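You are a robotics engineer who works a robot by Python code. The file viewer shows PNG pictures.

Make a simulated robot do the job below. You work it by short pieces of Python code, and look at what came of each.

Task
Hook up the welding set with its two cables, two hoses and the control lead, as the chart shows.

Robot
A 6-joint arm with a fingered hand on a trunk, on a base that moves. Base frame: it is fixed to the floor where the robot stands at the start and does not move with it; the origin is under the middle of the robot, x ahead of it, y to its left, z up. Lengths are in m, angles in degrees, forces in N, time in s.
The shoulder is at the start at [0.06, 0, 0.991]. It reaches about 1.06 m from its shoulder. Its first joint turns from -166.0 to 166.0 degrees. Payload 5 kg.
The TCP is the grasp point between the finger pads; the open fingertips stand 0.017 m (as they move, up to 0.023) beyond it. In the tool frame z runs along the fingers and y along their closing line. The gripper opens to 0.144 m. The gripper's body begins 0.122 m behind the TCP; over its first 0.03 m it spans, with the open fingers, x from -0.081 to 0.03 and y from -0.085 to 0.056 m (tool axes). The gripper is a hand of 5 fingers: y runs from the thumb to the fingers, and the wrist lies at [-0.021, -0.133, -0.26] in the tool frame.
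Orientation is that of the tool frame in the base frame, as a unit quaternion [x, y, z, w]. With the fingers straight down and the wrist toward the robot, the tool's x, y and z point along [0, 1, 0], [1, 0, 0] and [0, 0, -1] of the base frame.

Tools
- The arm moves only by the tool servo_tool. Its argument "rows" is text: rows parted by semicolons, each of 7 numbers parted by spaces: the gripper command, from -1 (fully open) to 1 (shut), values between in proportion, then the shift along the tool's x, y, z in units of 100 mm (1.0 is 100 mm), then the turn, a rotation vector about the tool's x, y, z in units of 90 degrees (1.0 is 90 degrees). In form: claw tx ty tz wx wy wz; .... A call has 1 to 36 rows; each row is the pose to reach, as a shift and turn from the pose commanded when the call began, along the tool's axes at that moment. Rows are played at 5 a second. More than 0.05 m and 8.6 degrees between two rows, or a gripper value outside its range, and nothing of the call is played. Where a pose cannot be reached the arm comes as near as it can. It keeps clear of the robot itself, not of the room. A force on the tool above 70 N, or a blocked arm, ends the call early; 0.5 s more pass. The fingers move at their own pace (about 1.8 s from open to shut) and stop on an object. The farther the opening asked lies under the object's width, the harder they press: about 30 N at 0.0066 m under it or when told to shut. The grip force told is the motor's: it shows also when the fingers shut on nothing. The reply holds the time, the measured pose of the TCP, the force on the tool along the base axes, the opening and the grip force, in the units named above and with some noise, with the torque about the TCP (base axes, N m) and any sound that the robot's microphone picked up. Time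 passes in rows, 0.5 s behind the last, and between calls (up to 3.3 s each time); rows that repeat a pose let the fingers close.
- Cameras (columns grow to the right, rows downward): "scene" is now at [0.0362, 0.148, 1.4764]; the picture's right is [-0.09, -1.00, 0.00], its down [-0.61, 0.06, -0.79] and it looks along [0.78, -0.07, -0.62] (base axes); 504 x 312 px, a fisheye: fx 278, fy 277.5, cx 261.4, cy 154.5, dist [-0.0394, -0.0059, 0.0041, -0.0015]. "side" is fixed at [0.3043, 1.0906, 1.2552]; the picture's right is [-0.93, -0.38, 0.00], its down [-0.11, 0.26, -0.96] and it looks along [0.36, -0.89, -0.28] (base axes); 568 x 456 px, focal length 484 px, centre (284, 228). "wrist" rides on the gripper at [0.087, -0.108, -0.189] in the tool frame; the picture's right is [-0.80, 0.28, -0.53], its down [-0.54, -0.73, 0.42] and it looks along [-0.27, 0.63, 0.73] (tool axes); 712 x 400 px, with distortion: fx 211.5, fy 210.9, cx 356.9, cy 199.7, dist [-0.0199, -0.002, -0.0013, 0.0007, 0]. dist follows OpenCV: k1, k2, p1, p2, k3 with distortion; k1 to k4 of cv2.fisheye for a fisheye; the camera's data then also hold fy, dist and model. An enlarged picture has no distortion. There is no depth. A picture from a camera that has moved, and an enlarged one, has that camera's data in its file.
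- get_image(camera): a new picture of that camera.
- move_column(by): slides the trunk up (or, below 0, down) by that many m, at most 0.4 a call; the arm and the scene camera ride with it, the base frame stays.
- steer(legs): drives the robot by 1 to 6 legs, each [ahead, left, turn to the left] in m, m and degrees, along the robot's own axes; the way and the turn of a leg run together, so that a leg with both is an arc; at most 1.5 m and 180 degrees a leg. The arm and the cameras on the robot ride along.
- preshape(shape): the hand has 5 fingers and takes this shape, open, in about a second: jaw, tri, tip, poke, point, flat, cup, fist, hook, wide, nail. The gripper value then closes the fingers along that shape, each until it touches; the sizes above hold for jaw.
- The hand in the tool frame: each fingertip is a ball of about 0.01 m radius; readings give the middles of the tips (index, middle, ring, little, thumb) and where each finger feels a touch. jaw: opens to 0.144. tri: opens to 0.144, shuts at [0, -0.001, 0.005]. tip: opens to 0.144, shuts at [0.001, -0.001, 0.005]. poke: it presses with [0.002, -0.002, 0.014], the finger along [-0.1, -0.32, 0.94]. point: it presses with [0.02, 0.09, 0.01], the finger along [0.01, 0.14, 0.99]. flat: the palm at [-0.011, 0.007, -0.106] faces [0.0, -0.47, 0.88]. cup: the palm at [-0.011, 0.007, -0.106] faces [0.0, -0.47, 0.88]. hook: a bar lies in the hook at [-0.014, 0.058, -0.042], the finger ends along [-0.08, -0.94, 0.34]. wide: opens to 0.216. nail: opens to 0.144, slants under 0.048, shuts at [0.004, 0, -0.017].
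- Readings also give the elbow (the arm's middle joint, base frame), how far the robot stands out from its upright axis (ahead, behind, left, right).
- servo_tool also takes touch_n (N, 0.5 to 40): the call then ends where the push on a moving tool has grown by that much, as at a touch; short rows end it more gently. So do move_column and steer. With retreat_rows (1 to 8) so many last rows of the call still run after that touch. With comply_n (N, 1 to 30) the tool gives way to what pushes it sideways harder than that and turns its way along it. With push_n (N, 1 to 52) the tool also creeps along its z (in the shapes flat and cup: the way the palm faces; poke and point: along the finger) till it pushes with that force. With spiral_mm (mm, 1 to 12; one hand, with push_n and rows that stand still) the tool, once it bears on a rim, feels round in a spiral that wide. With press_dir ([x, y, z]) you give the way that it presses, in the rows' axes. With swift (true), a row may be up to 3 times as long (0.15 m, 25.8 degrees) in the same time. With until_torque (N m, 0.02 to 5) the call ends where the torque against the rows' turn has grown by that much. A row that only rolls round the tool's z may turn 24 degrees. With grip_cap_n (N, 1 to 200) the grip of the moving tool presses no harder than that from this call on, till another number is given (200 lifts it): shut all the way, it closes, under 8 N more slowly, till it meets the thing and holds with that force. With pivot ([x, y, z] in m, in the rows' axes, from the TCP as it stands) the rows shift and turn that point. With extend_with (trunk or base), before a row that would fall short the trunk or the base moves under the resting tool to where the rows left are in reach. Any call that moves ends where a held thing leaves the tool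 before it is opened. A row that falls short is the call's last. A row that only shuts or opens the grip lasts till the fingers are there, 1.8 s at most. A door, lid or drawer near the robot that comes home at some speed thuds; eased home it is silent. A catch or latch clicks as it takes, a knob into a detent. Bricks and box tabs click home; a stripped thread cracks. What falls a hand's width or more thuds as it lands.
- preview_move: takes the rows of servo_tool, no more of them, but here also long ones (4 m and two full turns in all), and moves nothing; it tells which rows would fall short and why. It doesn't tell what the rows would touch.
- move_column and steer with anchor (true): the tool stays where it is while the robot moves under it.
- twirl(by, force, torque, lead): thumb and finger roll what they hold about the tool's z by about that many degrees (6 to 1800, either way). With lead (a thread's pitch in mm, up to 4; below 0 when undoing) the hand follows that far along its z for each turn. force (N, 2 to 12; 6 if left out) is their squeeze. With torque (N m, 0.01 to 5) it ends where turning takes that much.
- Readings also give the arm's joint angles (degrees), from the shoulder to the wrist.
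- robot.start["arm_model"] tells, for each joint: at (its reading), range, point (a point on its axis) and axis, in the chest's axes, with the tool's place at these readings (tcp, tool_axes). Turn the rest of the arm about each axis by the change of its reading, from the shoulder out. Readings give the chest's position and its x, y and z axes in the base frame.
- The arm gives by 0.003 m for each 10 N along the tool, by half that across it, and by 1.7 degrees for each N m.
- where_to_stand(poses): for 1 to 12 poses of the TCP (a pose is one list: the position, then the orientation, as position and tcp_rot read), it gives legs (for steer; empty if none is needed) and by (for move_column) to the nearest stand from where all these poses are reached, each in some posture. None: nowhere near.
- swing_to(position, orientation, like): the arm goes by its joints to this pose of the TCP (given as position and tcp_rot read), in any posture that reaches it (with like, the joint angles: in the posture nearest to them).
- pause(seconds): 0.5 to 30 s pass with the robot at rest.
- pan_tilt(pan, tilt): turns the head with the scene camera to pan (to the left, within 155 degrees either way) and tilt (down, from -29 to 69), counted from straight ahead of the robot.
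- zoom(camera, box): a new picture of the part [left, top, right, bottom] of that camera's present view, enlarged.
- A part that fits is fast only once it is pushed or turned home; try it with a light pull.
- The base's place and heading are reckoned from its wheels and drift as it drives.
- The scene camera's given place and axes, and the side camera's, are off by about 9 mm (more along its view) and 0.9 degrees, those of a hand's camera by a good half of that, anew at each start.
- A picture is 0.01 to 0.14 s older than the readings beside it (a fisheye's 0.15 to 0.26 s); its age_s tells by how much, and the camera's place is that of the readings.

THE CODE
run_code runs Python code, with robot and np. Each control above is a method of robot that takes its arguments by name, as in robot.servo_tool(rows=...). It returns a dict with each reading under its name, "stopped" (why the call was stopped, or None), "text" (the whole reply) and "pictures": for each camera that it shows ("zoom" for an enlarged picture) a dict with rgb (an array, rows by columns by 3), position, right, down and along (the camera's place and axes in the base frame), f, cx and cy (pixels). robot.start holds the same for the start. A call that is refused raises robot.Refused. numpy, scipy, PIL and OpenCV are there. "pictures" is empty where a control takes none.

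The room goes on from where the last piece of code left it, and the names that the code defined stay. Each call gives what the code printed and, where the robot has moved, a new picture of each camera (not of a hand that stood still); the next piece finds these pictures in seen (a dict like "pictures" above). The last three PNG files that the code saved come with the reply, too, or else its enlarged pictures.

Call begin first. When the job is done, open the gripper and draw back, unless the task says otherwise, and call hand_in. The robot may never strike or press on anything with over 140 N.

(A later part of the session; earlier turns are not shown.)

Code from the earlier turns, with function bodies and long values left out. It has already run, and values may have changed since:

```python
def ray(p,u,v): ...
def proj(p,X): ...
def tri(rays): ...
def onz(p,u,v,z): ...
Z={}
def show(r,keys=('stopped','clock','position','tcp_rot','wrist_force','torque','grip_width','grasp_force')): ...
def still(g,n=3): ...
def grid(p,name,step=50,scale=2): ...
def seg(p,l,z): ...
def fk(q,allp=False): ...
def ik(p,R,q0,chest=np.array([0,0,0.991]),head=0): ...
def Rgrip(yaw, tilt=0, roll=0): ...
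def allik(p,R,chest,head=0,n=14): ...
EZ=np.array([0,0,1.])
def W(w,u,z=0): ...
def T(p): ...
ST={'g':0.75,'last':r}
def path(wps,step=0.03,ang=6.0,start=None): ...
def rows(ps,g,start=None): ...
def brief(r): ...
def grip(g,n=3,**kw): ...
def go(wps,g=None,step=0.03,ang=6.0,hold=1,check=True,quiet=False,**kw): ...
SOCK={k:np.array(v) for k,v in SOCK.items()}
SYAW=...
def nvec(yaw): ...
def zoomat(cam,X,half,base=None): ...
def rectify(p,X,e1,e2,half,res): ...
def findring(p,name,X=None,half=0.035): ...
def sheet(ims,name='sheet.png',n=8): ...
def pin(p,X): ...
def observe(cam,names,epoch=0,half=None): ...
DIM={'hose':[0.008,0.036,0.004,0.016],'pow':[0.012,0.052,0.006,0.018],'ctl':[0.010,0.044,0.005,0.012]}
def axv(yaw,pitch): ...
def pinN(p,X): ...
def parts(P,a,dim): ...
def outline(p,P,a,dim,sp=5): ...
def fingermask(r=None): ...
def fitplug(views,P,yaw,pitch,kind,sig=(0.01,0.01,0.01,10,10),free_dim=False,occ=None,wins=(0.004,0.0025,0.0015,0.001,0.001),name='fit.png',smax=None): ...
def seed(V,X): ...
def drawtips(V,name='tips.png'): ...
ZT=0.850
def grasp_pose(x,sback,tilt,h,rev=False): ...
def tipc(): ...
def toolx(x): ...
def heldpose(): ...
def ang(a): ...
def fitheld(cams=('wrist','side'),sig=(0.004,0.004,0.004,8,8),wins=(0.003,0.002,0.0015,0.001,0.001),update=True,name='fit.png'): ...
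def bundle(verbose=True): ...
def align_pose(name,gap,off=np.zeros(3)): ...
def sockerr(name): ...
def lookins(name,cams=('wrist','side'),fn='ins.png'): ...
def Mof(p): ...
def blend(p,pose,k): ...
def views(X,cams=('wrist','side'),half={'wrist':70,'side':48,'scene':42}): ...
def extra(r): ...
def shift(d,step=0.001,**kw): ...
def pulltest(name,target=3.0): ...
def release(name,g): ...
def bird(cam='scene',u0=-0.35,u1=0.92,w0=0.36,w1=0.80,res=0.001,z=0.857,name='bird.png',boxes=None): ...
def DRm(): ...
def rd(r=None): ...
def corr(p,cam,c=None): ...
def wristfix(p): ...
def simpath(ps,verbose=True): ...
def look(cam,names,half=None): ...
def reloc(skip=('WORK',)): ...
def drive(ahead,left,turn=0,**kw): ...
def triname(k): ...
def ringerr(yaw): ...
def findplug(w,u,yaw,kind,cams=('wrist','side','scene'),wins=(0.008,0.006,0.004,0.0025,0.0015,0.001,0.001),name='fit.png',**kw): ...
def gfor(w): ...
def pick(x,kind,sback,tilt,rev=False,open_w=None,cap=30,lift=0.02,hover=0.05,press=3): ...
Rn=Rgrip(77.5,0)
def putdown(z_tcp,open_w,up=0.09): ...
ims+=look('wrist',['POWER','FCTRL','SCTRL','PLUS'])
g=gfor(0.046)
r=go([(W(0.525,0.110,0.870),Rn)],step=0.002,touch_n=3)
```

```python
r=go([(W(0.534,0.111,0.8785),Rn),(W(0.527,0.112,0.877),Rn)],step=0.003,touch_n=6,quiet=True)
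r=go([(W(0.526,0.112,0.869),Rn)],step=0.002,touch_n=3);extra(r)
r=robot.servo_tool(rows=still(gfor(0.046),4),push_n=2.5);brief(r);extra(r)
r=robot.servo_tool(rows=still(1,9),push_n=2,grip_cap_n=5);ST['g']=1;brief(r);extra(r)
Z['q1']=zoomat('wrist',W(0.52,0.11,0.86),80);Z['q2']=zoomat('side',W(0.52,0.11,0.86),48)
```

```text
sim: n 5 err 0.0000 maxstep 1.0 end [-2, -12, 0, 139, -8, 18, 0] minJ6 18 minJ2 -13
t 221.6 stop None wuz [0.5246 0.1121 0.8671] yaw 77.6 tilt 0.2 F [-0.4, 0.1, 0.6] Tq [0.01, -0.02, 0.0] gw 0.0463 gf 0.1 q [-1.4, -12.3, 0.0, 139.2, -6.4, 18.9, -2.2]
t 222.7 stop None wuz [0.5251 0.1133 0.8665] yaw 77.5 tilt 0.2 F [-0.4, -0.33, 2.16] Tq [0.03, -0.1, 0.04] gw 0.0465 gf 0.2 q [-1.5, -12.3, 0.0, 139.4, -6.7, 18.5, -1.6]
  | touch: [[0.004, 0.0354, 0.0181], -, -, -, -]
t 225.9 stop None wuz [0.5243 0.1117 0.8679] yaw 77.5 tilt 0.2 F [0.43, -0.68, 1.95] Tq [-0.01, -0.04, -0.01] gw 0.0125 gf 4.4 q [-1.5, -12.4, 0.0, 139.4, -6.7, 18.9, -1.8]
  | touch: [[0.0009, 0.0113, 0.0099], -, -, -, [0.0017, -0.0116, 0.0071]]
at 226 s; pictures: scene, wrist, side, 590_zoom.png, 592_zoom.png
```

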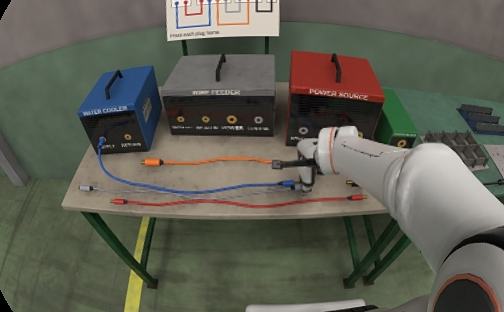

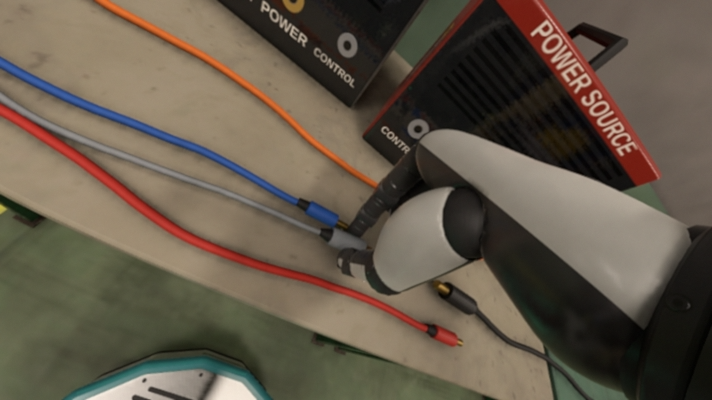

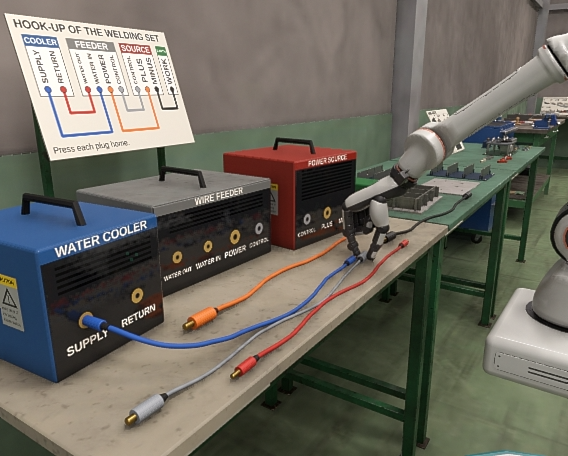

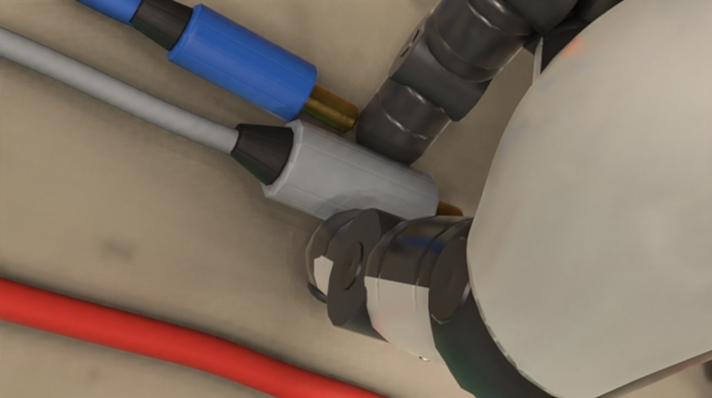

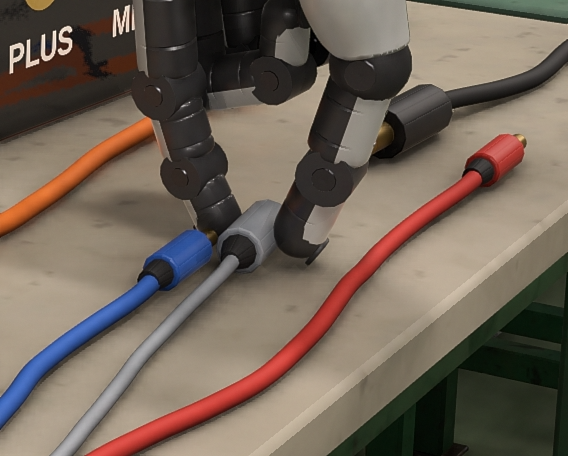

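```python
r=shift([0,0,0.003],step=0.002,quiet=True);r=grip(1,4,grip_cap_n=15)
r=go([(W(0.525,0.09,0.895),Rn),(W(0.525,0.0,0.915),Rn),(W(0.515,-0.15,0.915),Rn)],step=0.006,touch_n=6)
b=bird('scene',u0=-0.2,u1=0.9,z=0.857)
```

```text
t 227.5 stop None wuz [0.524  0.1123 0.8709] yaw 77.5 tilt 0.2 F [0.18, -0.15, -0.02] Tq [-0.05, 0.02, -0.01] gw 0.0125 gf 15.1 q [-1.5, -12.5, 0.0, 139.1, -6.9, 19.3, -1.9]
sim: n 48 err 0.0000 maxstep 2.5 end [40, -3, 0, 123, 29, 43, -79] minJ6 19 minJ2 -15
t 239.5 stop None wuz [ 0.5149 -0.1502  0.9146] yaw 77.6 tilt 0.4 F [0.0, -0.3, -1.0] Tq [0.03, 0.01, 0.03] gw 0.0121 gf 14.9 q [40.1, -2.8, 0.0, 122.9, 29.3, 43.5, -79.5]
at 240 s; pictures: scene, wrist, side, bird.png
```

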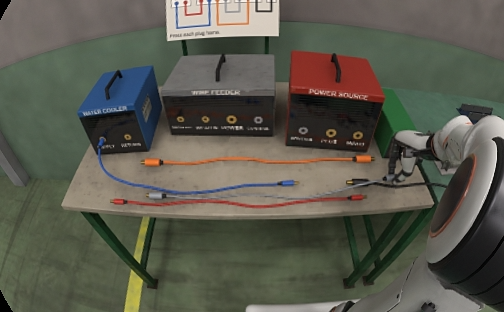

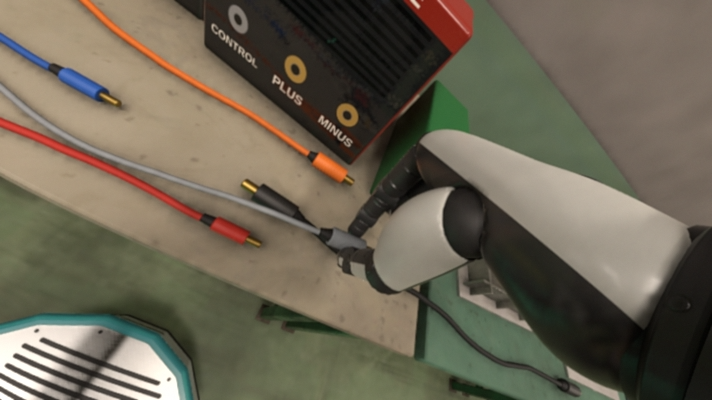

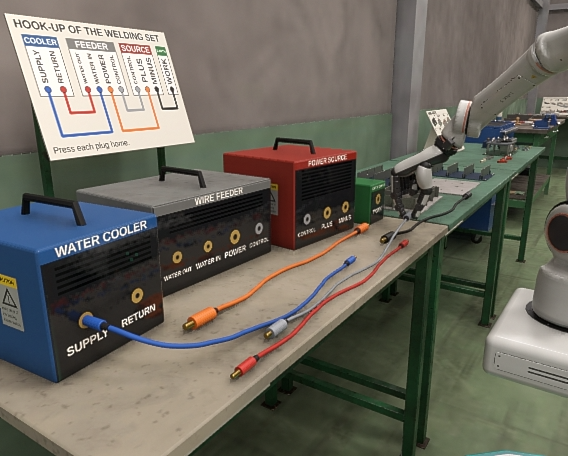

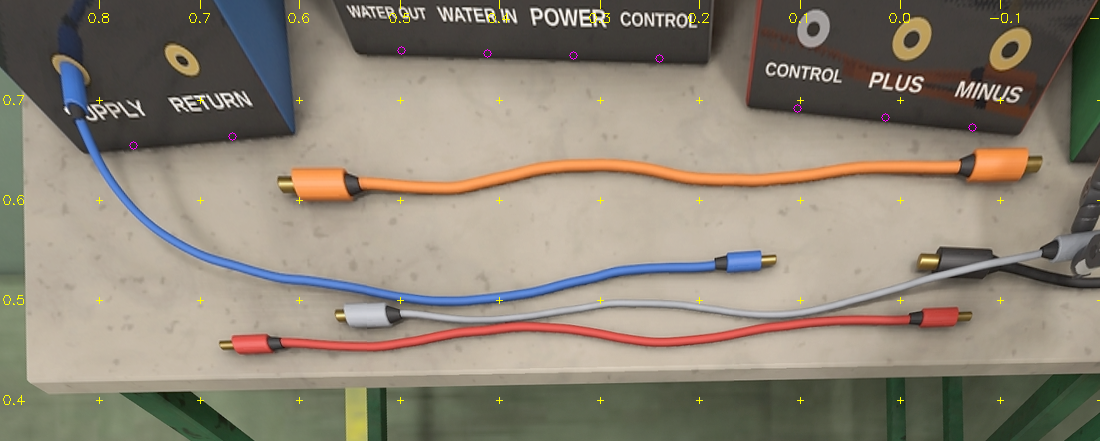

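```python
r=go([(W(0.50,-0.28,0.91),Rn),(W(0.478,-0.365,0.90),Rn)],step=0.006,touch_n=6)
b=bird('side',u0=-0.6,u1=0.8,z=0.856)
```

```text
sim: n 37 err 0.0000 maxstep 0.9 end [60, 20, 0, 98, 26, 60, -100] minJ6 44 minJ2 -3
t 250.2 stop None wuz [ 0.4765 -0.365   0.8997] yaw 77.6 tilt 0.1 F [0.1, -0.8, -0.9] Tq [0.0, 0.01, -0.02] gw 0.012 gf 14.8 q [60.3, 19.4, 0.0, 97.5, 26.2, 60.1, -100.6]
at 250 s; pictures: scene, wrist, side, bird.png
```

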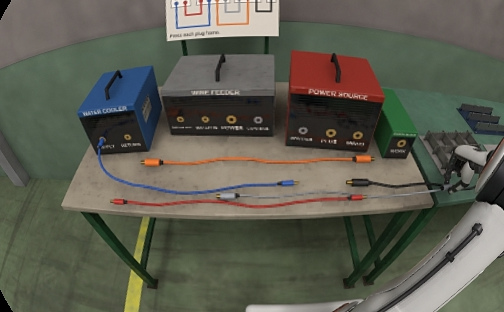

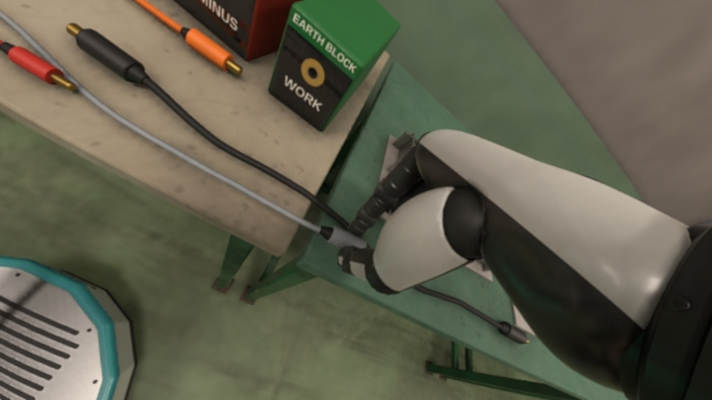

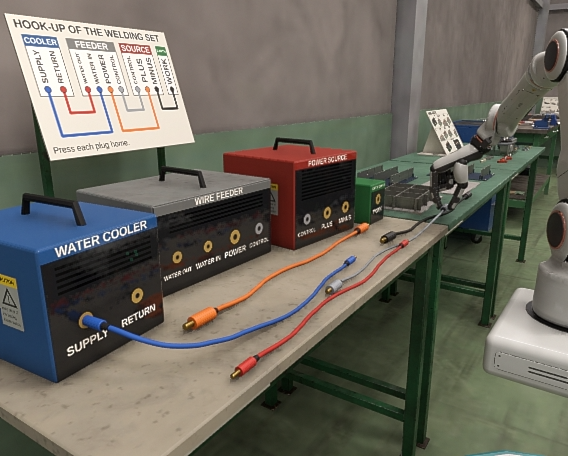

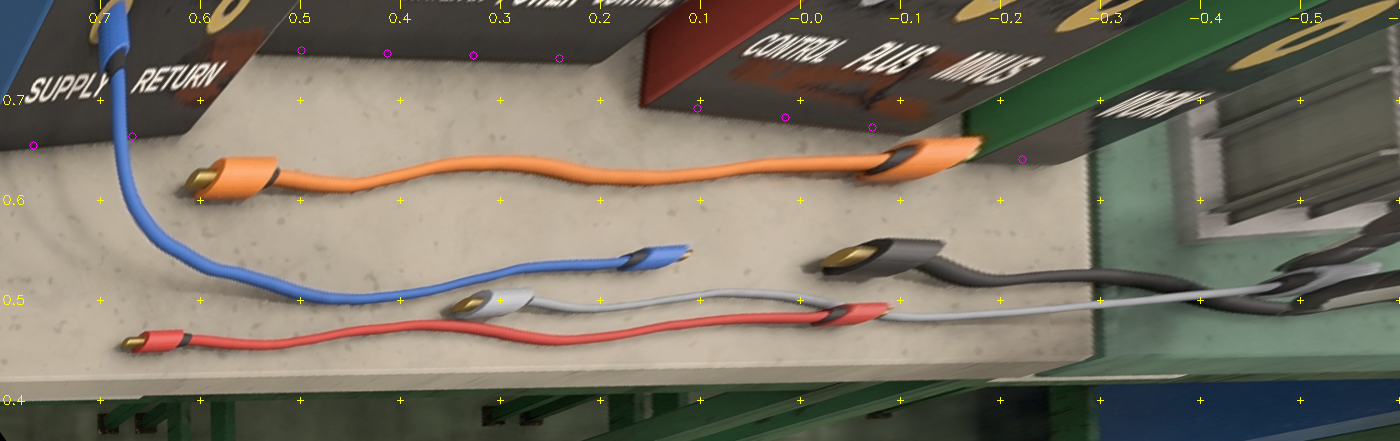

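```python
r=putdown(0.869,0.030)
r=go([(W(0.53,-0.2,0.98),Rn),(W(0.55,-0.13,0.97),Rn)])
xo=findplug(0.636,-0.125,-101,'pow',wins=(0.005,0.004,0.0025,0.0015,0.001,0.001))
n_=nvec(SYAW['PLUS']);print('gap of plug axis to the source face',[(SOCK['PLUS']-(xo[:3]-axv(xo[3],0)*s_))@n_ for s_ in (0,0.025,0.05)])
```

```text
t 253.2 stop None wuz [ 0.4768 -0.3651  0.8688] yaw 77.7 tilt -0.0 F [0.2, 0.6, 1.0] Tq [-0.01, -0.01, -0.01] gw 0.0128 gf 14.7 q [60.3, 21.4, 0.0, 99.5, 29.5, 56.5, -103.1]
t 255.6 stop None wuz [ 0.4767 -0.3649  0.8683] yaw 77.7 tilt -0.0 F [-0.03, -0.11, 0.71] Tq [0.01, -0.01, -0.02] gw 0.0328 gf 0.1 q [60.3, 21.4, 0.0, 99.5, 29.6, 56.5, -103.1]
t 257.3 stop None wuz [ 0.4773 -0.3651  0.958 ] yaw 77.6 tilt -0.0 F [-1.1, 0.4, -1.0] Tq [0.02, -0.01, -0.02] gw 0.0328 gf 0.1 q [60.3, 16.6, 0.0, 92.9, 20.6, 66.7, -96.8]
sim: n 9 err 0.0000 maxstep 4.2 end [34, -4, 0, 116, 19, 47, -66] minJ6 47 minJ2 -4
t 260.5 stop None wuz [ 0.5517 -0.1306  0.9693] yaw 77.1 tilt -0.0 F [0.8, -0.3, -0.3] Tq [0.03, 0.0, 0.0] gw 0.0328 gf 0.1 q [34.3, -3.7, 0.0, 115.6, 19.0, 47.1, -65.7]
fit wuz [ 0.6308 -0.1193  0.8631] yaw -101.8 pitch 0.9 dim  n [106, 52, 57] inl 0.86
gap of plug axis to the source face [np.float64(0.03737791126016299), np.float64(0.040294000232970195), np.float64(0.043210089205777506)]
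at 260 s; pictures: scene, wrist, side, fit.png
```

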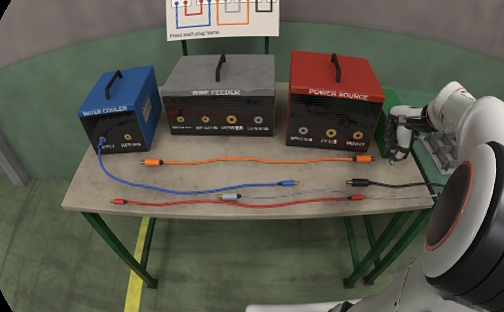

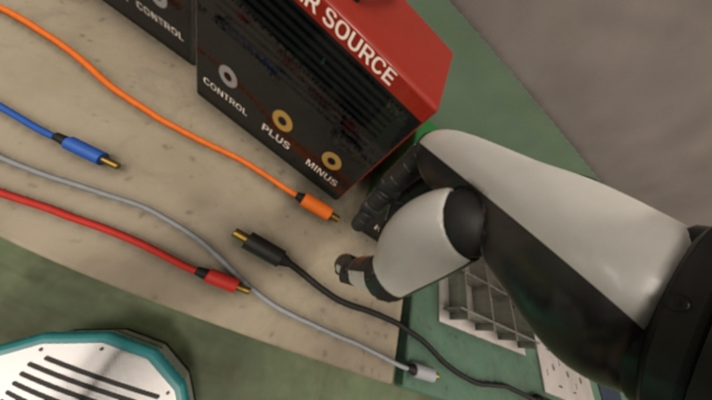

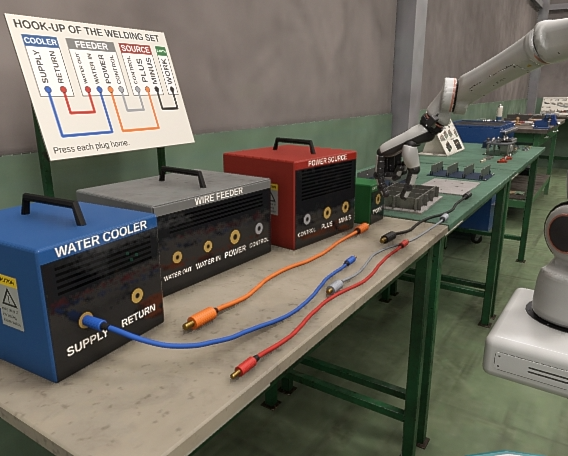

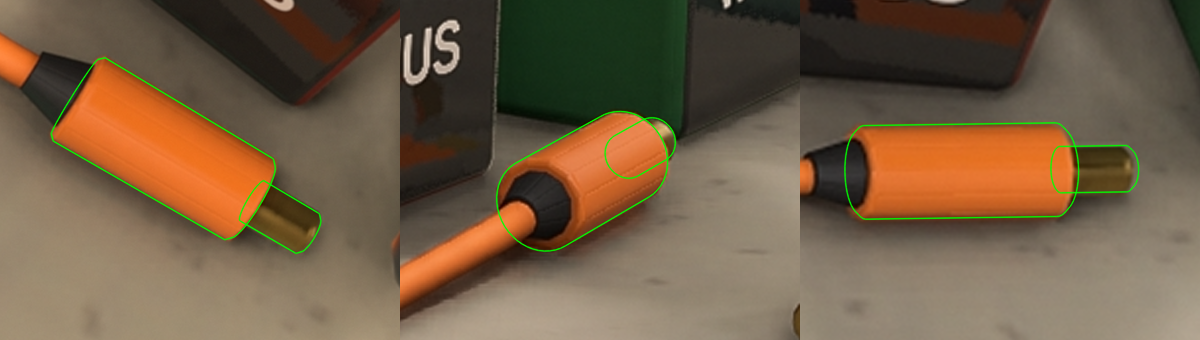

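```python
Rk=Rgrip(-18.5,28)
def tipat(w,u,h,R): return W(w,u,ZT+h)-R@np.array([0,0,0.005])
r=go([(W(0.56,-0.06,0.98),Rgrip(30,14)),(tipat(0.60,-0.033,0.09,Rk),Rk),(tipat(0.645,-0.033,0.05,Rk),Rk)],g=0.97,hold=2)
r=go([(tipat(0.651,-0.033,0.032,Rk),Rk)],step=0.006,touch_n=4,quiet=True)
Z['q1']=zoomat('wrist',W(0.64,-0.033,0.86),110);Z['q2']=zoomat('side',W(0.64,-0.033,0.95),85)
```

```text
sim: n 21 err 0.0000 maxstep 14.4 end [-5, 8, 0, 119, -74, 60, 131] minJ6 33 minJ2 -14
t 265.2 stop None wuz [ 0.6404 -0.0316  0.9028] yaw -18.2 tilt 27.7 F [1.2, -0.22, -0.64] Tq [0.0, 0.02, 0.03] gw 0.0 gf 14.7 q [-4.5, 7.3, 0.0, 119.2, -73.9, 59.6, 131.1]
at 266 s; pictures: scene, wrist, side, 651_zoom.png, 653_zoom.png
```

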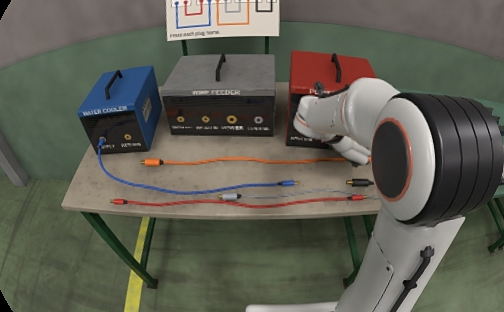

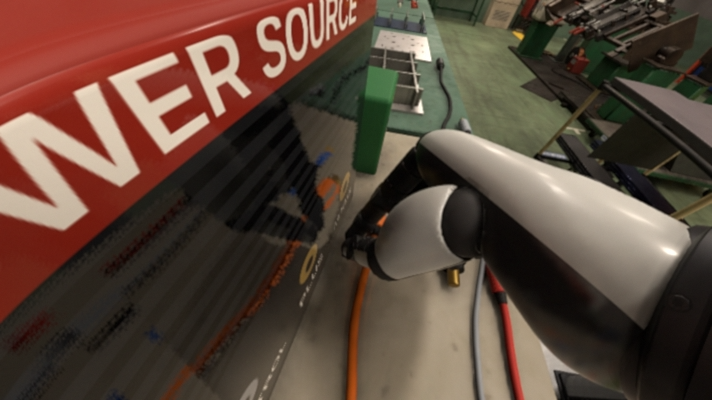

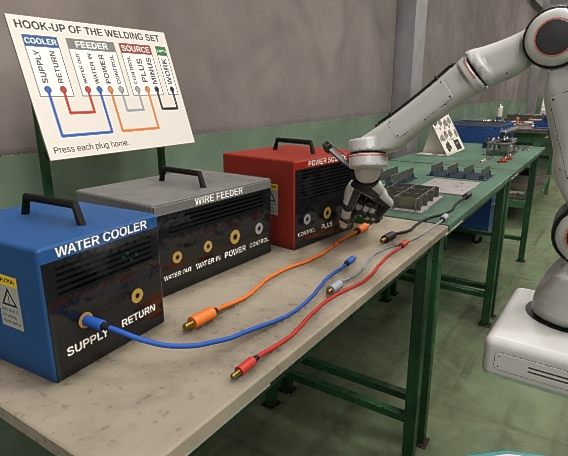

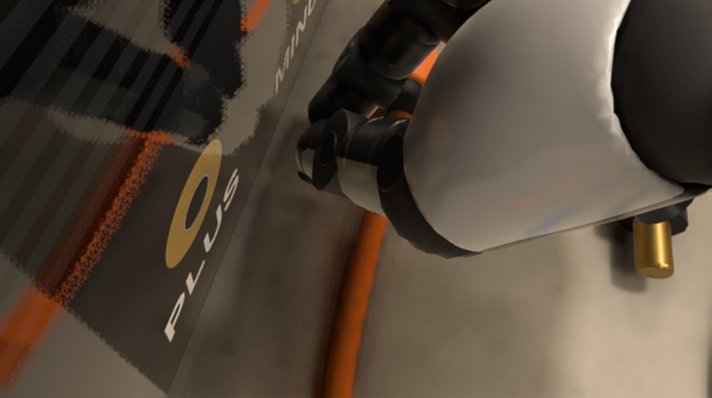

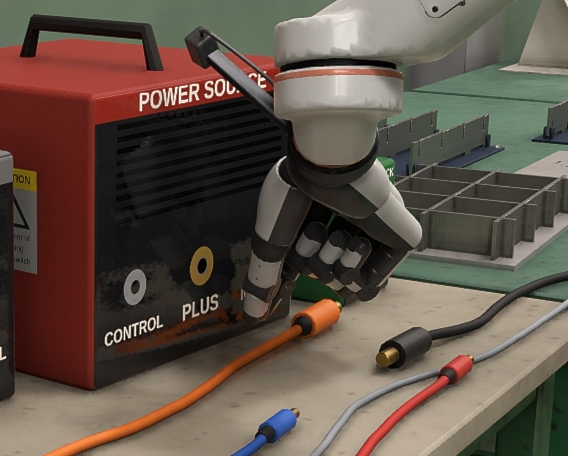

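```python
r=go([(tipat(0.652,-0.033,0.016,Rk),Rk)],step=0.002,touch_n=3);extra(r)
Rk2=Rgrip(-18.5,18)
r=go([(tipat(0.635,-0.033,0.0165,Rgrip(-18.5,23)),Rgrip(-18.5,23)),(tipat(0.608,-0.033,0.016,Rk2),Rk2)],step=0.003,ang=1.5,touch_n=6);extra(r)
r=go([(tipat(0.612,-0.033,0.03,Rk2),Rk2),(tipat(0.59,-0.04,0.11,Rk2),Rk2),(W(0.56,-0.08,0.98),Rgrip(30,10)),(W(0.55,-0.15,0.97),Rn)],g=0.9)
b=bird('scene',u0=-0.3,u1=0.9,z=0.857)
```

```text
sim: n 9 err 0.0000 maxstep 0.4 end [-4, 12, 0, 119, -77, 57, 137] minJ6 57 minJ2 10
t 268.6 stop None wuz [ 0.6501 -0.034   0.8703] yaw -18.9 tilt 28.2 F [0.3, 0.1, 1.2] Tq [-0.04, 0.0, -0.02] gw 0.0 gf 14.9 q [-4.2, 11.6, 0.0, 119.3, -76.6, 56.8, 137.5]
sim: n 15 err 0.0000 maxstep 1.6 end [-4, 9, 0, 119, -69, 64, 120] minJ6 57 minJ2 9
t 272.0 stop None wuz [ 0.6047 -0.0323  0.8713] yaw -18.4 tilt 18.0 F [-0.2, 0.6, 0.4] Tq [-0.04, 0.01, 0.0] gw 0.0 gf 14.4 q [-3.8, 8.8, 0.0, 119.1, -68.6, 63.8, 120.3]
sim: n 22 err 0.0000 maxstep 13.4 end [37, -2, 0, 114, 20, 49, -69] minJ6 35 minJ2 -12
t 277.2 stop None wuz [ 0.5517 -0.151   0.9715] yaw 77.9 tilt -0.0 F [-0.1, 0.0, -0.2] Tq [0.01, -0.07, 0.0] gw 0.0097 gf 0.0 q [36.8, -1.6, 0.0, 113.2, 19.8, 49.4, -69.8]
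at 277 s; pictures: scene, wrist, side, bird.png
```

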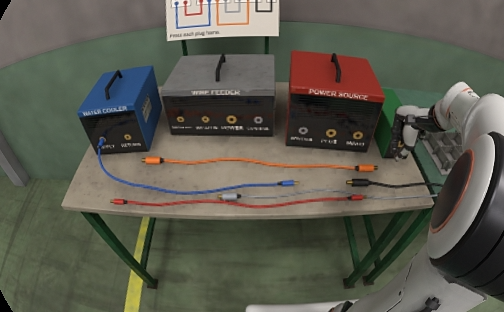

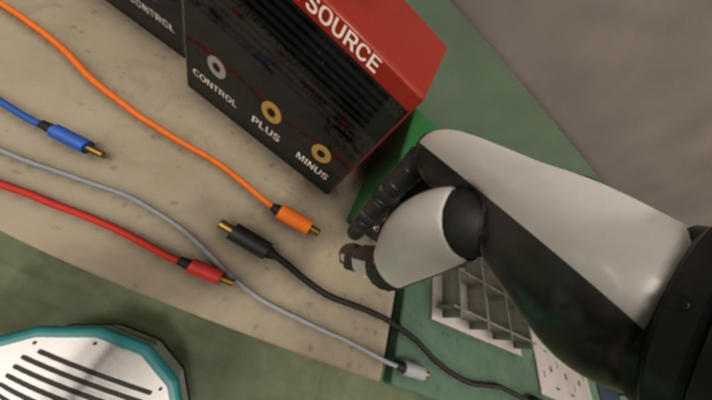

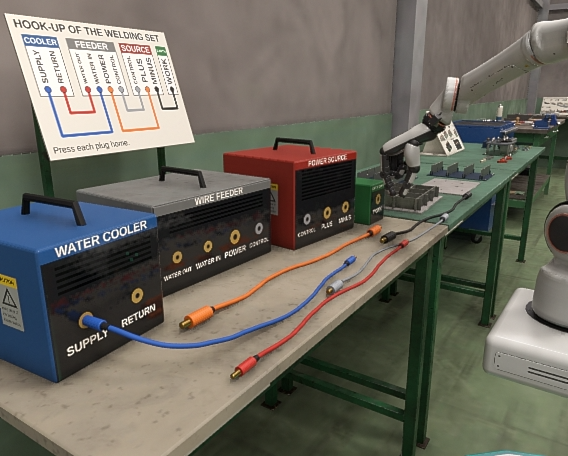

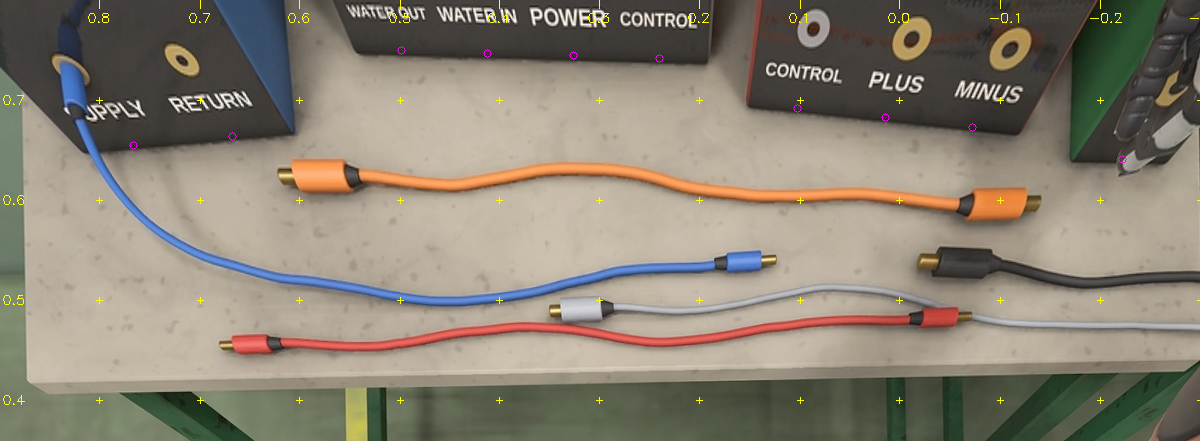

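```python
xo=findplug(0.594,-0.119,-102,'pow',wins=(0.005,0.004,0.0025,0.0015,0.001,0.001),name='fit2.png')
p,R=grasp_pose(xo,0.028,40,0.10,True);print(R)
r=go([(W(0.56,-0.12,0.98),Rn),(p+W(-0.01,0),R)],g=gfor(0.036))
r=pick(xo,'pow',0.028,40,rev=True,cap=25,open_w=0.034)
x=fitheld(cams=('wrist','side','scene'),wins=(0.003,0.002,0.0015,0.001))
```

```text
fit wuz [ 0.5927 -0.119   0.8617] yaw -100.7 pitch -0.7 dim  n [117, 52, 57] inl 0.77
[[ 0.1421  0.9826 -0.1192]
 [ 0.7527 -0.1855 -0.6316]
 [-0.6428  0.     -0.766 ]]
sim: n 9 err 0.0000 maxstep 18.8 end [3, -7, 0, 128, -77, 34, 25] minJ6 27 minJ2 -9
t 279.4 stop None wuz [ 0.581 -0.086  0.952] yaw 79.0 tilt -39.9 F [-0.2, 0.0, 0.1] Tq [0.03, 0.0, 0.01] gw 0.0372 gf 0.0 q [3.4, -7.0, 0.0, 128.6, -76.9, 34.1, 25.7]
t 285.2 stop None wuz [ 0.5934 -0.0877  0.8668] yaw 79.7 tilt -40.5 F [0.13, 0.06, 0.23] Tq [-0.01, -0.04, -0.04] gw 0.034 gf 5.1 q [3.4, 3.2, 0.0, 131.9, -101.7, 31.5, 54.5]
  | touch: [[0.0058, 0.0257, 0.0168], -, -, -, [0.0054, -0.0291, 0.0175]]
t 287.3 stop None wuz [ 0.5927 -0.0882  0.8664] yaw 79.6 tilt -40.5 F [0.4, -0.39, 3.04] Tq [-0.03, -0.09, 0.05] gw 0.0235 gf 4.6 q [3.4, 3.1, 0.0, 132.0, -102.2, 31.4, 55.0]
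  | touch: [[0.0029, 0.0182, 0.0119], -, -, -, [0.0005, -0.0115, 0.0049]]
t 289.5 stop None wuz [ 0.5924 -0.0887  0.8673] yaw 79.7 tilt -40.5 F [0.11, 0.42, -0.88] Tq [0.01, 0.02, 0.02] gw 0.0196 gf 10.8 q [3.5, 2.8, 0.0, 131.9, -101.0, 31.4, 53.6]
  | touch: [[0.0009, 0.0117, 0.0053], -, -, -, [0.0001, -0.0112, 0.0046]]
t 291.0 stop None wuz [ 0.5931 -0.0885  0.8896] yaw 79.7 tilt -40.4 F [-0.5, -0.7, -0.6] Tq [0.0, 0.01, -0.02] gw 0.0187 gf 24.7 q [3.4, 0.7, 0.0, 130.8, -94.6, 31.4, 46.6]
  | touch: [[0.0034, 0.0117, 0.0052], -, -, -, [0.0011, -0.011, 0.0037]]
fit wuz [ 0.595  -0.1175  0.8864] yaw -95.4 pitch 2.4 dim  n [47, 22, 16] inl 0.75
 in tool [-20.0496   0.8719  21.2623] [-0.7852  0.087   0.6131] change mm [ 0.2691  1.9624 -2.2714] deg 6.1
at 291 s; pictures: scene, wrist, side, fit2.png, fit.png
```

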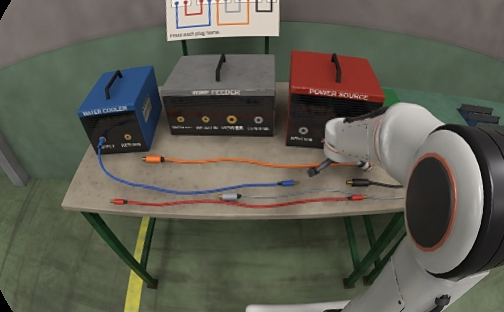

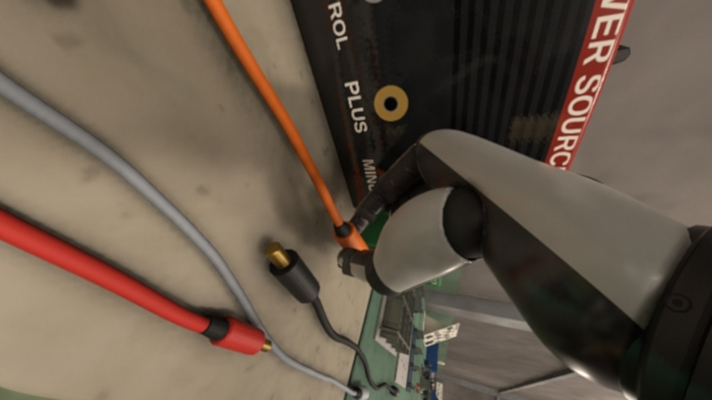

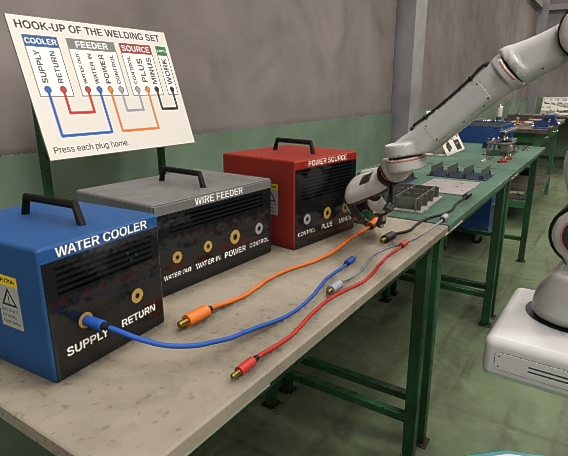

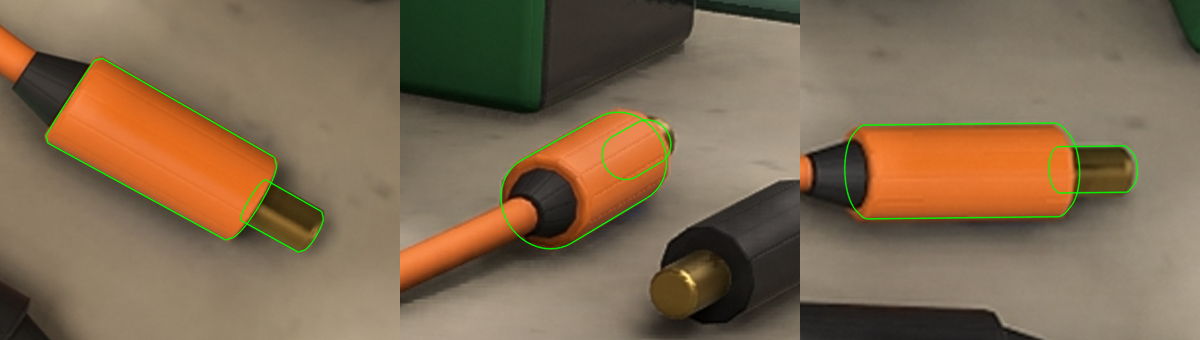

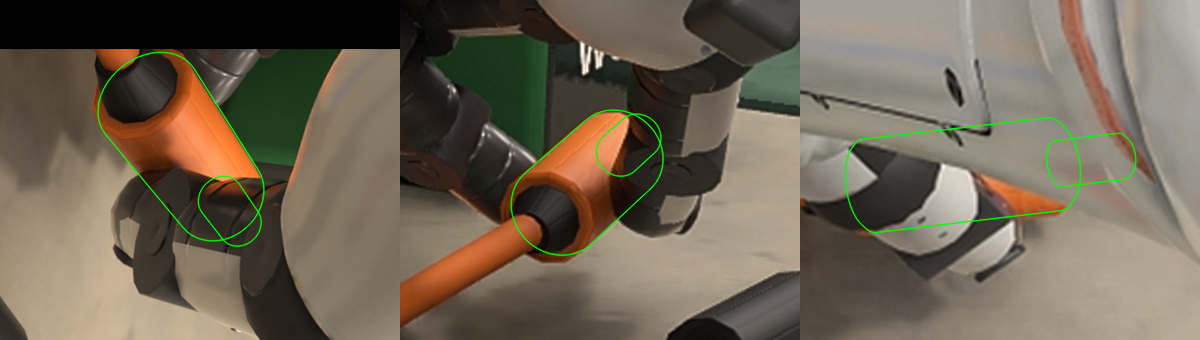

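```python
p,R=rd()
r=go([(W(0.565,-0.10,0.90),R),(W(0.56,-0.25,0.90),R),(W(0.562,-0.34,0.89),R)],step=0.008,touch_n=6)
r=putdown(0.8665,0.032,up=0.02)
p,R=rd();r=go([(p+W(-0.01,0.03,0.09),R),(W(0.52,-0.25,1.02),Rn)])
b=bird('scene',u0=-0.45,u1=0.9,z=0.857)
```

```text
sim: n 36 err 0.0013 maxstep 13.3 end [38, 10, 0, 119, -164, 2, 108] minJ6 2 minJ2 -4
t 302.7 stop None wuz [ 0.5641 -0.3395  0.8905] yaw 79.3 tilt -40.2 F [-0.1, 0.8, -0.9] Tq [-0.02, 0.01, -0.02] gw 0.0191 gf 25.2 q [37.9, 10.0, 0.0, 119.2, -152.5, 1.9, 97.3]
t 305.8 stop stopped in row 6: the force on the tool changed by as much as was asked; the commanded pose now lies on the row's line, as far along as the tool got wuz [ 0.5645 -0.3391  0.8695] yaw 79.4 tilt -40.4 F [0.1, -0.1, 0.3] Tq [0.0, -0.03, 0.01] gw 0.0191 gf 24.8 q [37.7, 12.2, 0.0, 119.9, -165.0, 5.2, 108.3]
t 308.1 stop None wuz [ 0.5644 -0.3394  0.8694] yaw 79.4 tilt -40.4 F [0.09, -0.02, -0.02] Tq [-0.02, -0.03, 0.0] gw 0.033 gf 0.0 q [37.7, 12.2, 0.0, 119.9, -165.0, 5.3, 108.2]
t 308.9 stop None wuz [ 0.5653 -0.3395  0.8897] yaw 79.4 tilt -40.4 F [-0.2, 0.5, -0.4] Tq [-0.01, -0.01, 0.03] gw 0.033 gf 0.0 q [37.9, 10.2, 0.0, 119.2, -156.4, 2.3, 101.0]
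sim: n 11 err 0.0167 maxstep 9.1 end [49, 4, 0, 100, -129, -64, 134] minJ6 1 minJ2 -1
Traceback (most recent call last):
  File "code57", line 5, in <module>
    p,R=rd();r=go([(p+W(-0.01,0.03,0.09),R),(W(0.52,-0.25,1.02),Rn)])
               ~~^^^^^^^^^^^^^^^^^^^^^^^^^^^^^^^^^^^^^^^^^^^^^^^^^^^^
  File "code14", line 7, in go
    if e>0.004 or d>35: raise RuntimeError('path bad %g %g'%(e,d))
                        ^^^^^^^^^^^^^^^^^^^^^^^^^^^^^^^^^^^^^^^^^^
RuntimeError: path bad 0.0166538 9.09716
at 309 s; pictures: scene, wrist, side
```

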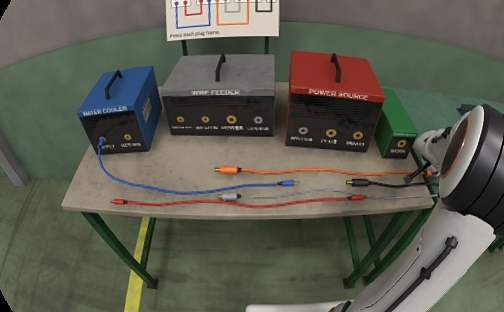

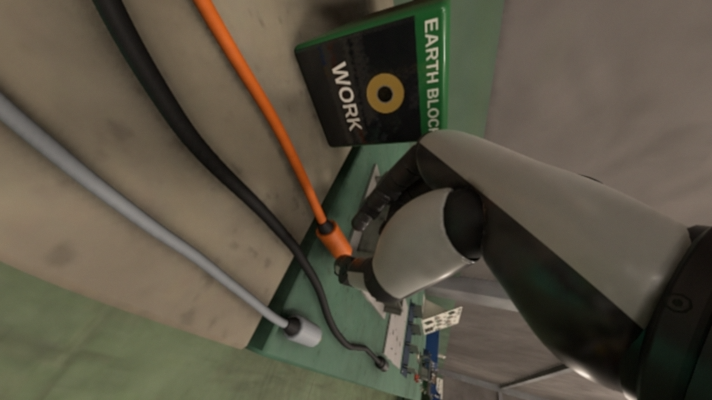

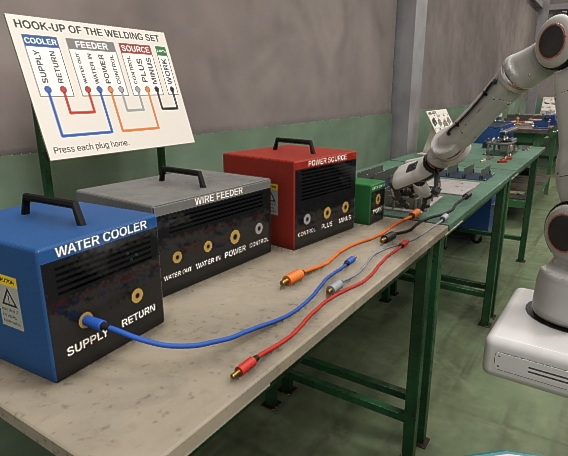

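```python
p,R=rd()
wp=[(W(0.555,-0.28,0.91),R),(W(0.55,-0.12,0.97),R),(W(0.55,-0.10,1.0),Rn)]
Q,e,d=simpath(path(wp,0.015,4));print(np.round(Q[::3]).astype(int))
if e<0.002 and Q[-1,5]>0: r=go(wp,step=0.015,ang=4)
b=bird('scene',u0=-0.45,u1=0.9,z=0.857)
```

```text
sim: n 28 err 0.0000 maxstep 29.1 end [31, -8, 0, 115, 14, 50, -59] minJ6 2 minJ2 -13
[[  38   10    0  119 -156    2  101]
 [  34    5    0  123 -103    4   48]
 [  30    1    0  126  -85    8   31]
 [  25   -4    0  129  -76   13   23]
 [  19   -8    0  130  -72   19   19]
 [  13  -11    0  131  -71   26   17]
 [  11  -13    0  130  -60   29    8]
 [  17  -13    0  125  -27   30  -20]
 [  23  -12    0  121   -3   36  -42]
 [  29   -9    0  117   11   46  -56]]
sim: n 28 err 0.0000 maxstep 29.1 end [31, -8, 0, 115, 14, 50, -59] minJ6 2 minJ2 -13
t 314.9 stop None wuz [ 0.548  -0.101   0.9989] yaw 77.6 tilt 0.0 F [-0.6, -1.1, -0.4] Tq [0.03, 0.02, 0.01] gw 0.0329 gf 0.0 q [31.1, -7.9, 0.0, 115.6, 14.6, 49.8, -60.0]
at 315 s; pictures: scene, wrist, side, bird.png
```

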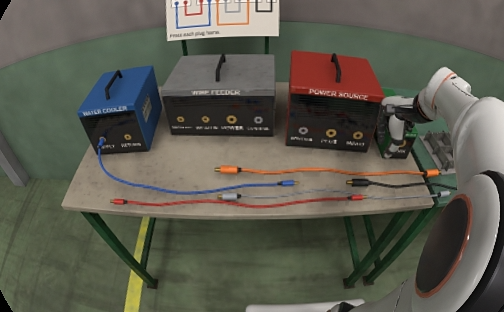

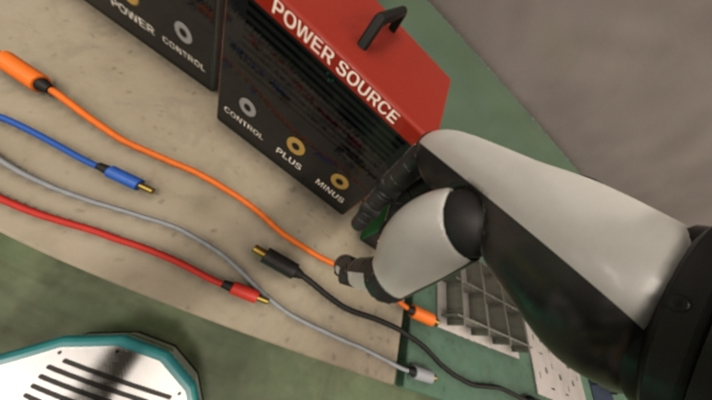

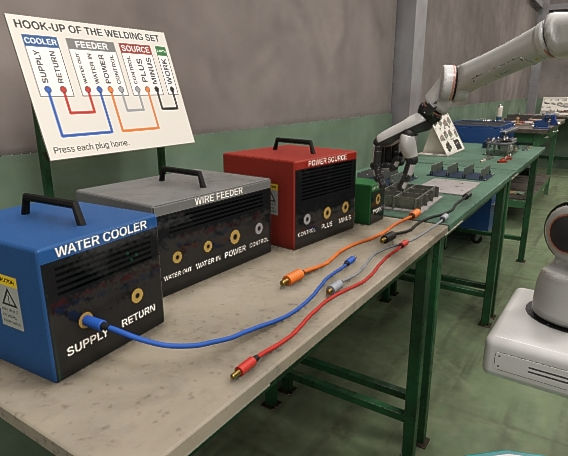

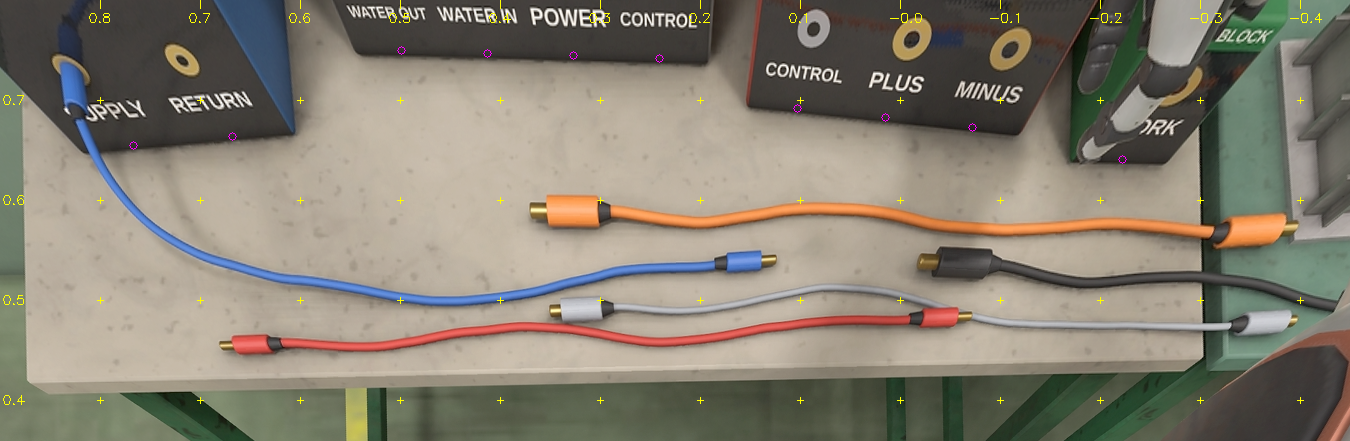

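```python
BOX=[]
def addbox(nm,a,b,wd,dp,top,handle=True):
    c=(SOCK[a]+SOCK[b])/2;n=nvec(SYAW[a]);l=np.cross(EZ,n)
    BOX.append((nm,np.r_[(c+n*dp/2)[:2],(0.85+top)/2],np.stack([n,l,EZ],1),np.array([dp/2,wd/2,(top-0.85)/2])))
    if handle: BOX.append((nm+'H',np.r_[(c+n*dp/2)[:2],top+0.02],np.stack([n,l,EZ],1),np.array([dp/2-0.04,0.009,0.022])))
addbox('cooler','SUPPLY','RETURN',0.222,0.24,1.034);addbox('feeder','WOUT','FCTRL',0.364,0.22,1.036);addbox('source','SCTRL','MINUS',0.28,0.26,1.074);addbox('earth','WORK','WORK',0.102,0.2,0.965,False)
HS=[('wrist',(-0.0216,-0.06-0.073*t,-0.163-0.097*t),0.044) for t in np.linspace(0,1,5)]
HS+=[('cam',(0.092,-0.117,-0.2),0.022)]+[('stalk',(0.02+0.072*t,-0.08-0.037*t,-0.18-0.02*t),0.011) for t in(0.25,0.5,0.75)]
HS+=[('palm',(x,y,z),0.02) for x in(-0.061,-0.025,0.01) for y,z in((0.03,-0.11),(0.0,-0.14))]+[('thumbbase',(0.008,-0.055,-0.11),0.026),('thumbMCP',(0.005,-0.062,-0.075),0.017),('thumbIP',(0.005,-0.048,-0.028),0.013)]
HS+=[('ixPIP',(0.007,0.048,-0.05),0.012),('ixDIP',(0.004,0.038,-0.025),0.011),('mPIP',(-0.016,0.035,-0.055),0.012),('rPIP',(-0.04,0.03,-0.06),0.012),('lPIP',(-0.062,0.025,-0.07),0.012)]
HP=np.array([h[1] for h in HS]);HR=np.array([h[2] for h in HS])
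def clear(p,R):
    X=p+HP@R.T;best=(9,None,None)
    for nm,c,M,h in BOX:
        q=np.abs((X-c)@M)-h;d=np.linalg.norm(np.maximum(q,0),axis=1)+np.minimum(q.max(1),0)-HR
        i=d.argmin()
        if d[i]<best[0]:best=(round(float(d[i]),4),HS[i][0],nm)
    return best
go0=go
def go(wps,minclear=0.002,**kw):
    c=min(clear(*x) for x in path(wps,0.01,3)[1:] or path(wps))
    if c[0]<minclear and c[0]<clear(*rd())[0]-0.001: raise RuntimeError('clearance %s'%(c,))
    if not kw.get('quiet'): print('clear',c)
    return go0(wps,**kw)
print('at blue insertion',clear(SOCK['SUPPLY']-nvec(-7.2)*0.0195+[0,0,-0.0105],Rgrip(-8.8,11.6)))
r=go([(W(0.55,-0.08,1.08),Rn)])
r=drive(-0.06,0.44)
r=robot.preshape(shape='nail');rd(r);ST['g']=gfor(0.027)
ims=look('scene',['RETURN','WOUT','WIN','POWER','FCTRL'])
r=go([(W(0.52,0.45,1.0),Rn)]);ims+=look('wrist',['RETURN','WOUT','WIN'])
r=go([(W(0.48,0.58,0.95),Rgrip(78,10))]);ims+=look('wrist',['RETURN','WOUT','WIN']);reloc()
xr=findplug(0.456,0.662,78,'hose',wins=(0.005,0.004,0.0025,0.0015,0.001,0.001))
```

```text
at blue insertion (0.0059, 'thumbIP', 'cooler')
clear (0.0624, 'ixPIP', 'source')
sim: n 3 err 0.0000 maxstep 3.8 end [28, -11, 0, 107, 5, 61, -53] minJ6 50 minJ2 -11
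t 316.1 stop None wuz [ 0.5516 -0.0797  1.0795] yaw 77.5 tilt -0.1 F [-0.7, -0.2, -0.3] Tq [0.02, 0.01, 0.0] gw 0.0329 gf 0.0 q [28.0, -10.5, 0.0, 106.7, 4.5, 61.2, -53.0]
t 318.6 stop None wuz [0.4927 0.3689 1.0794] yaw 77.9 tilt -0.3 F [-0.4, 1.2, 0.1] Tq [-0.09, 0.02, -0.01] gw 0.0329 gf 0.0 q [28.0, -10.5, 0.0, 106.8, 4.4, 61.0, -52.9]
base wu [-0.0386  0.5284  0.    ] -12.0
clear (0.1686, 'ixPIP', 'feeder')
sim: n 4 err 0.0000 maxstep 5.0 end [15, -10, 0, 118, 3, 43, -35] minJ6 43 minJ2 -11
t 321.0 stop None wuz [0.5199 0.4514 1.0005] yaw 77.4 tilt -0.2 F [-0.5, 0.5, 0.8] Tq [0.02, 0.0, 0.01] gw 0.0322 gf 0.2 q [14.8, -10.1, 0.0, 117.3, 2.8, 43.6, -34.4]
clear (0.1306, 'ixPIP', 'cooler')
sim: n 5 err 0.0000 maxstep 3.2 end [3, -16, 0, 131, 11, 34, -22] minJ6 34 minJ2 -16
t 322.6 stop None wuz [0.4806 0.577  0.9494] yaw 78.0 tilt 9.7 F [0.6, -1.0, 0.2] Tq [-0.03, 0.02, 0.01] gw 0.0261 gf 0.0 q [2.8, -16.0, 0.0, 131.2, 11.7, 33.7, -23.2]
drift deg -0.62 [0.0036 0.0101 0.    ] res [('s', 'RETURN', 0.4), ('s', 'WOUT', 0.5), ('s', 'WIN', 0.4), ('s', 'POWER', 0.6), ('s', 'FCTRL', 0.5), ('w', 'RETURN', 0.3), ('w', 'WOUT', 0.5), ('w', 'WIN', 0.8), ('w', 'RETURN', 1.2)]
fit wuz [0.4539 0.6641 0.8598] yaw 79.2 pitch -0.5 dim  n [100, 79, 48] inl 0.92
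at 323 s; pictures: scene, wrist, side, fit.png
```

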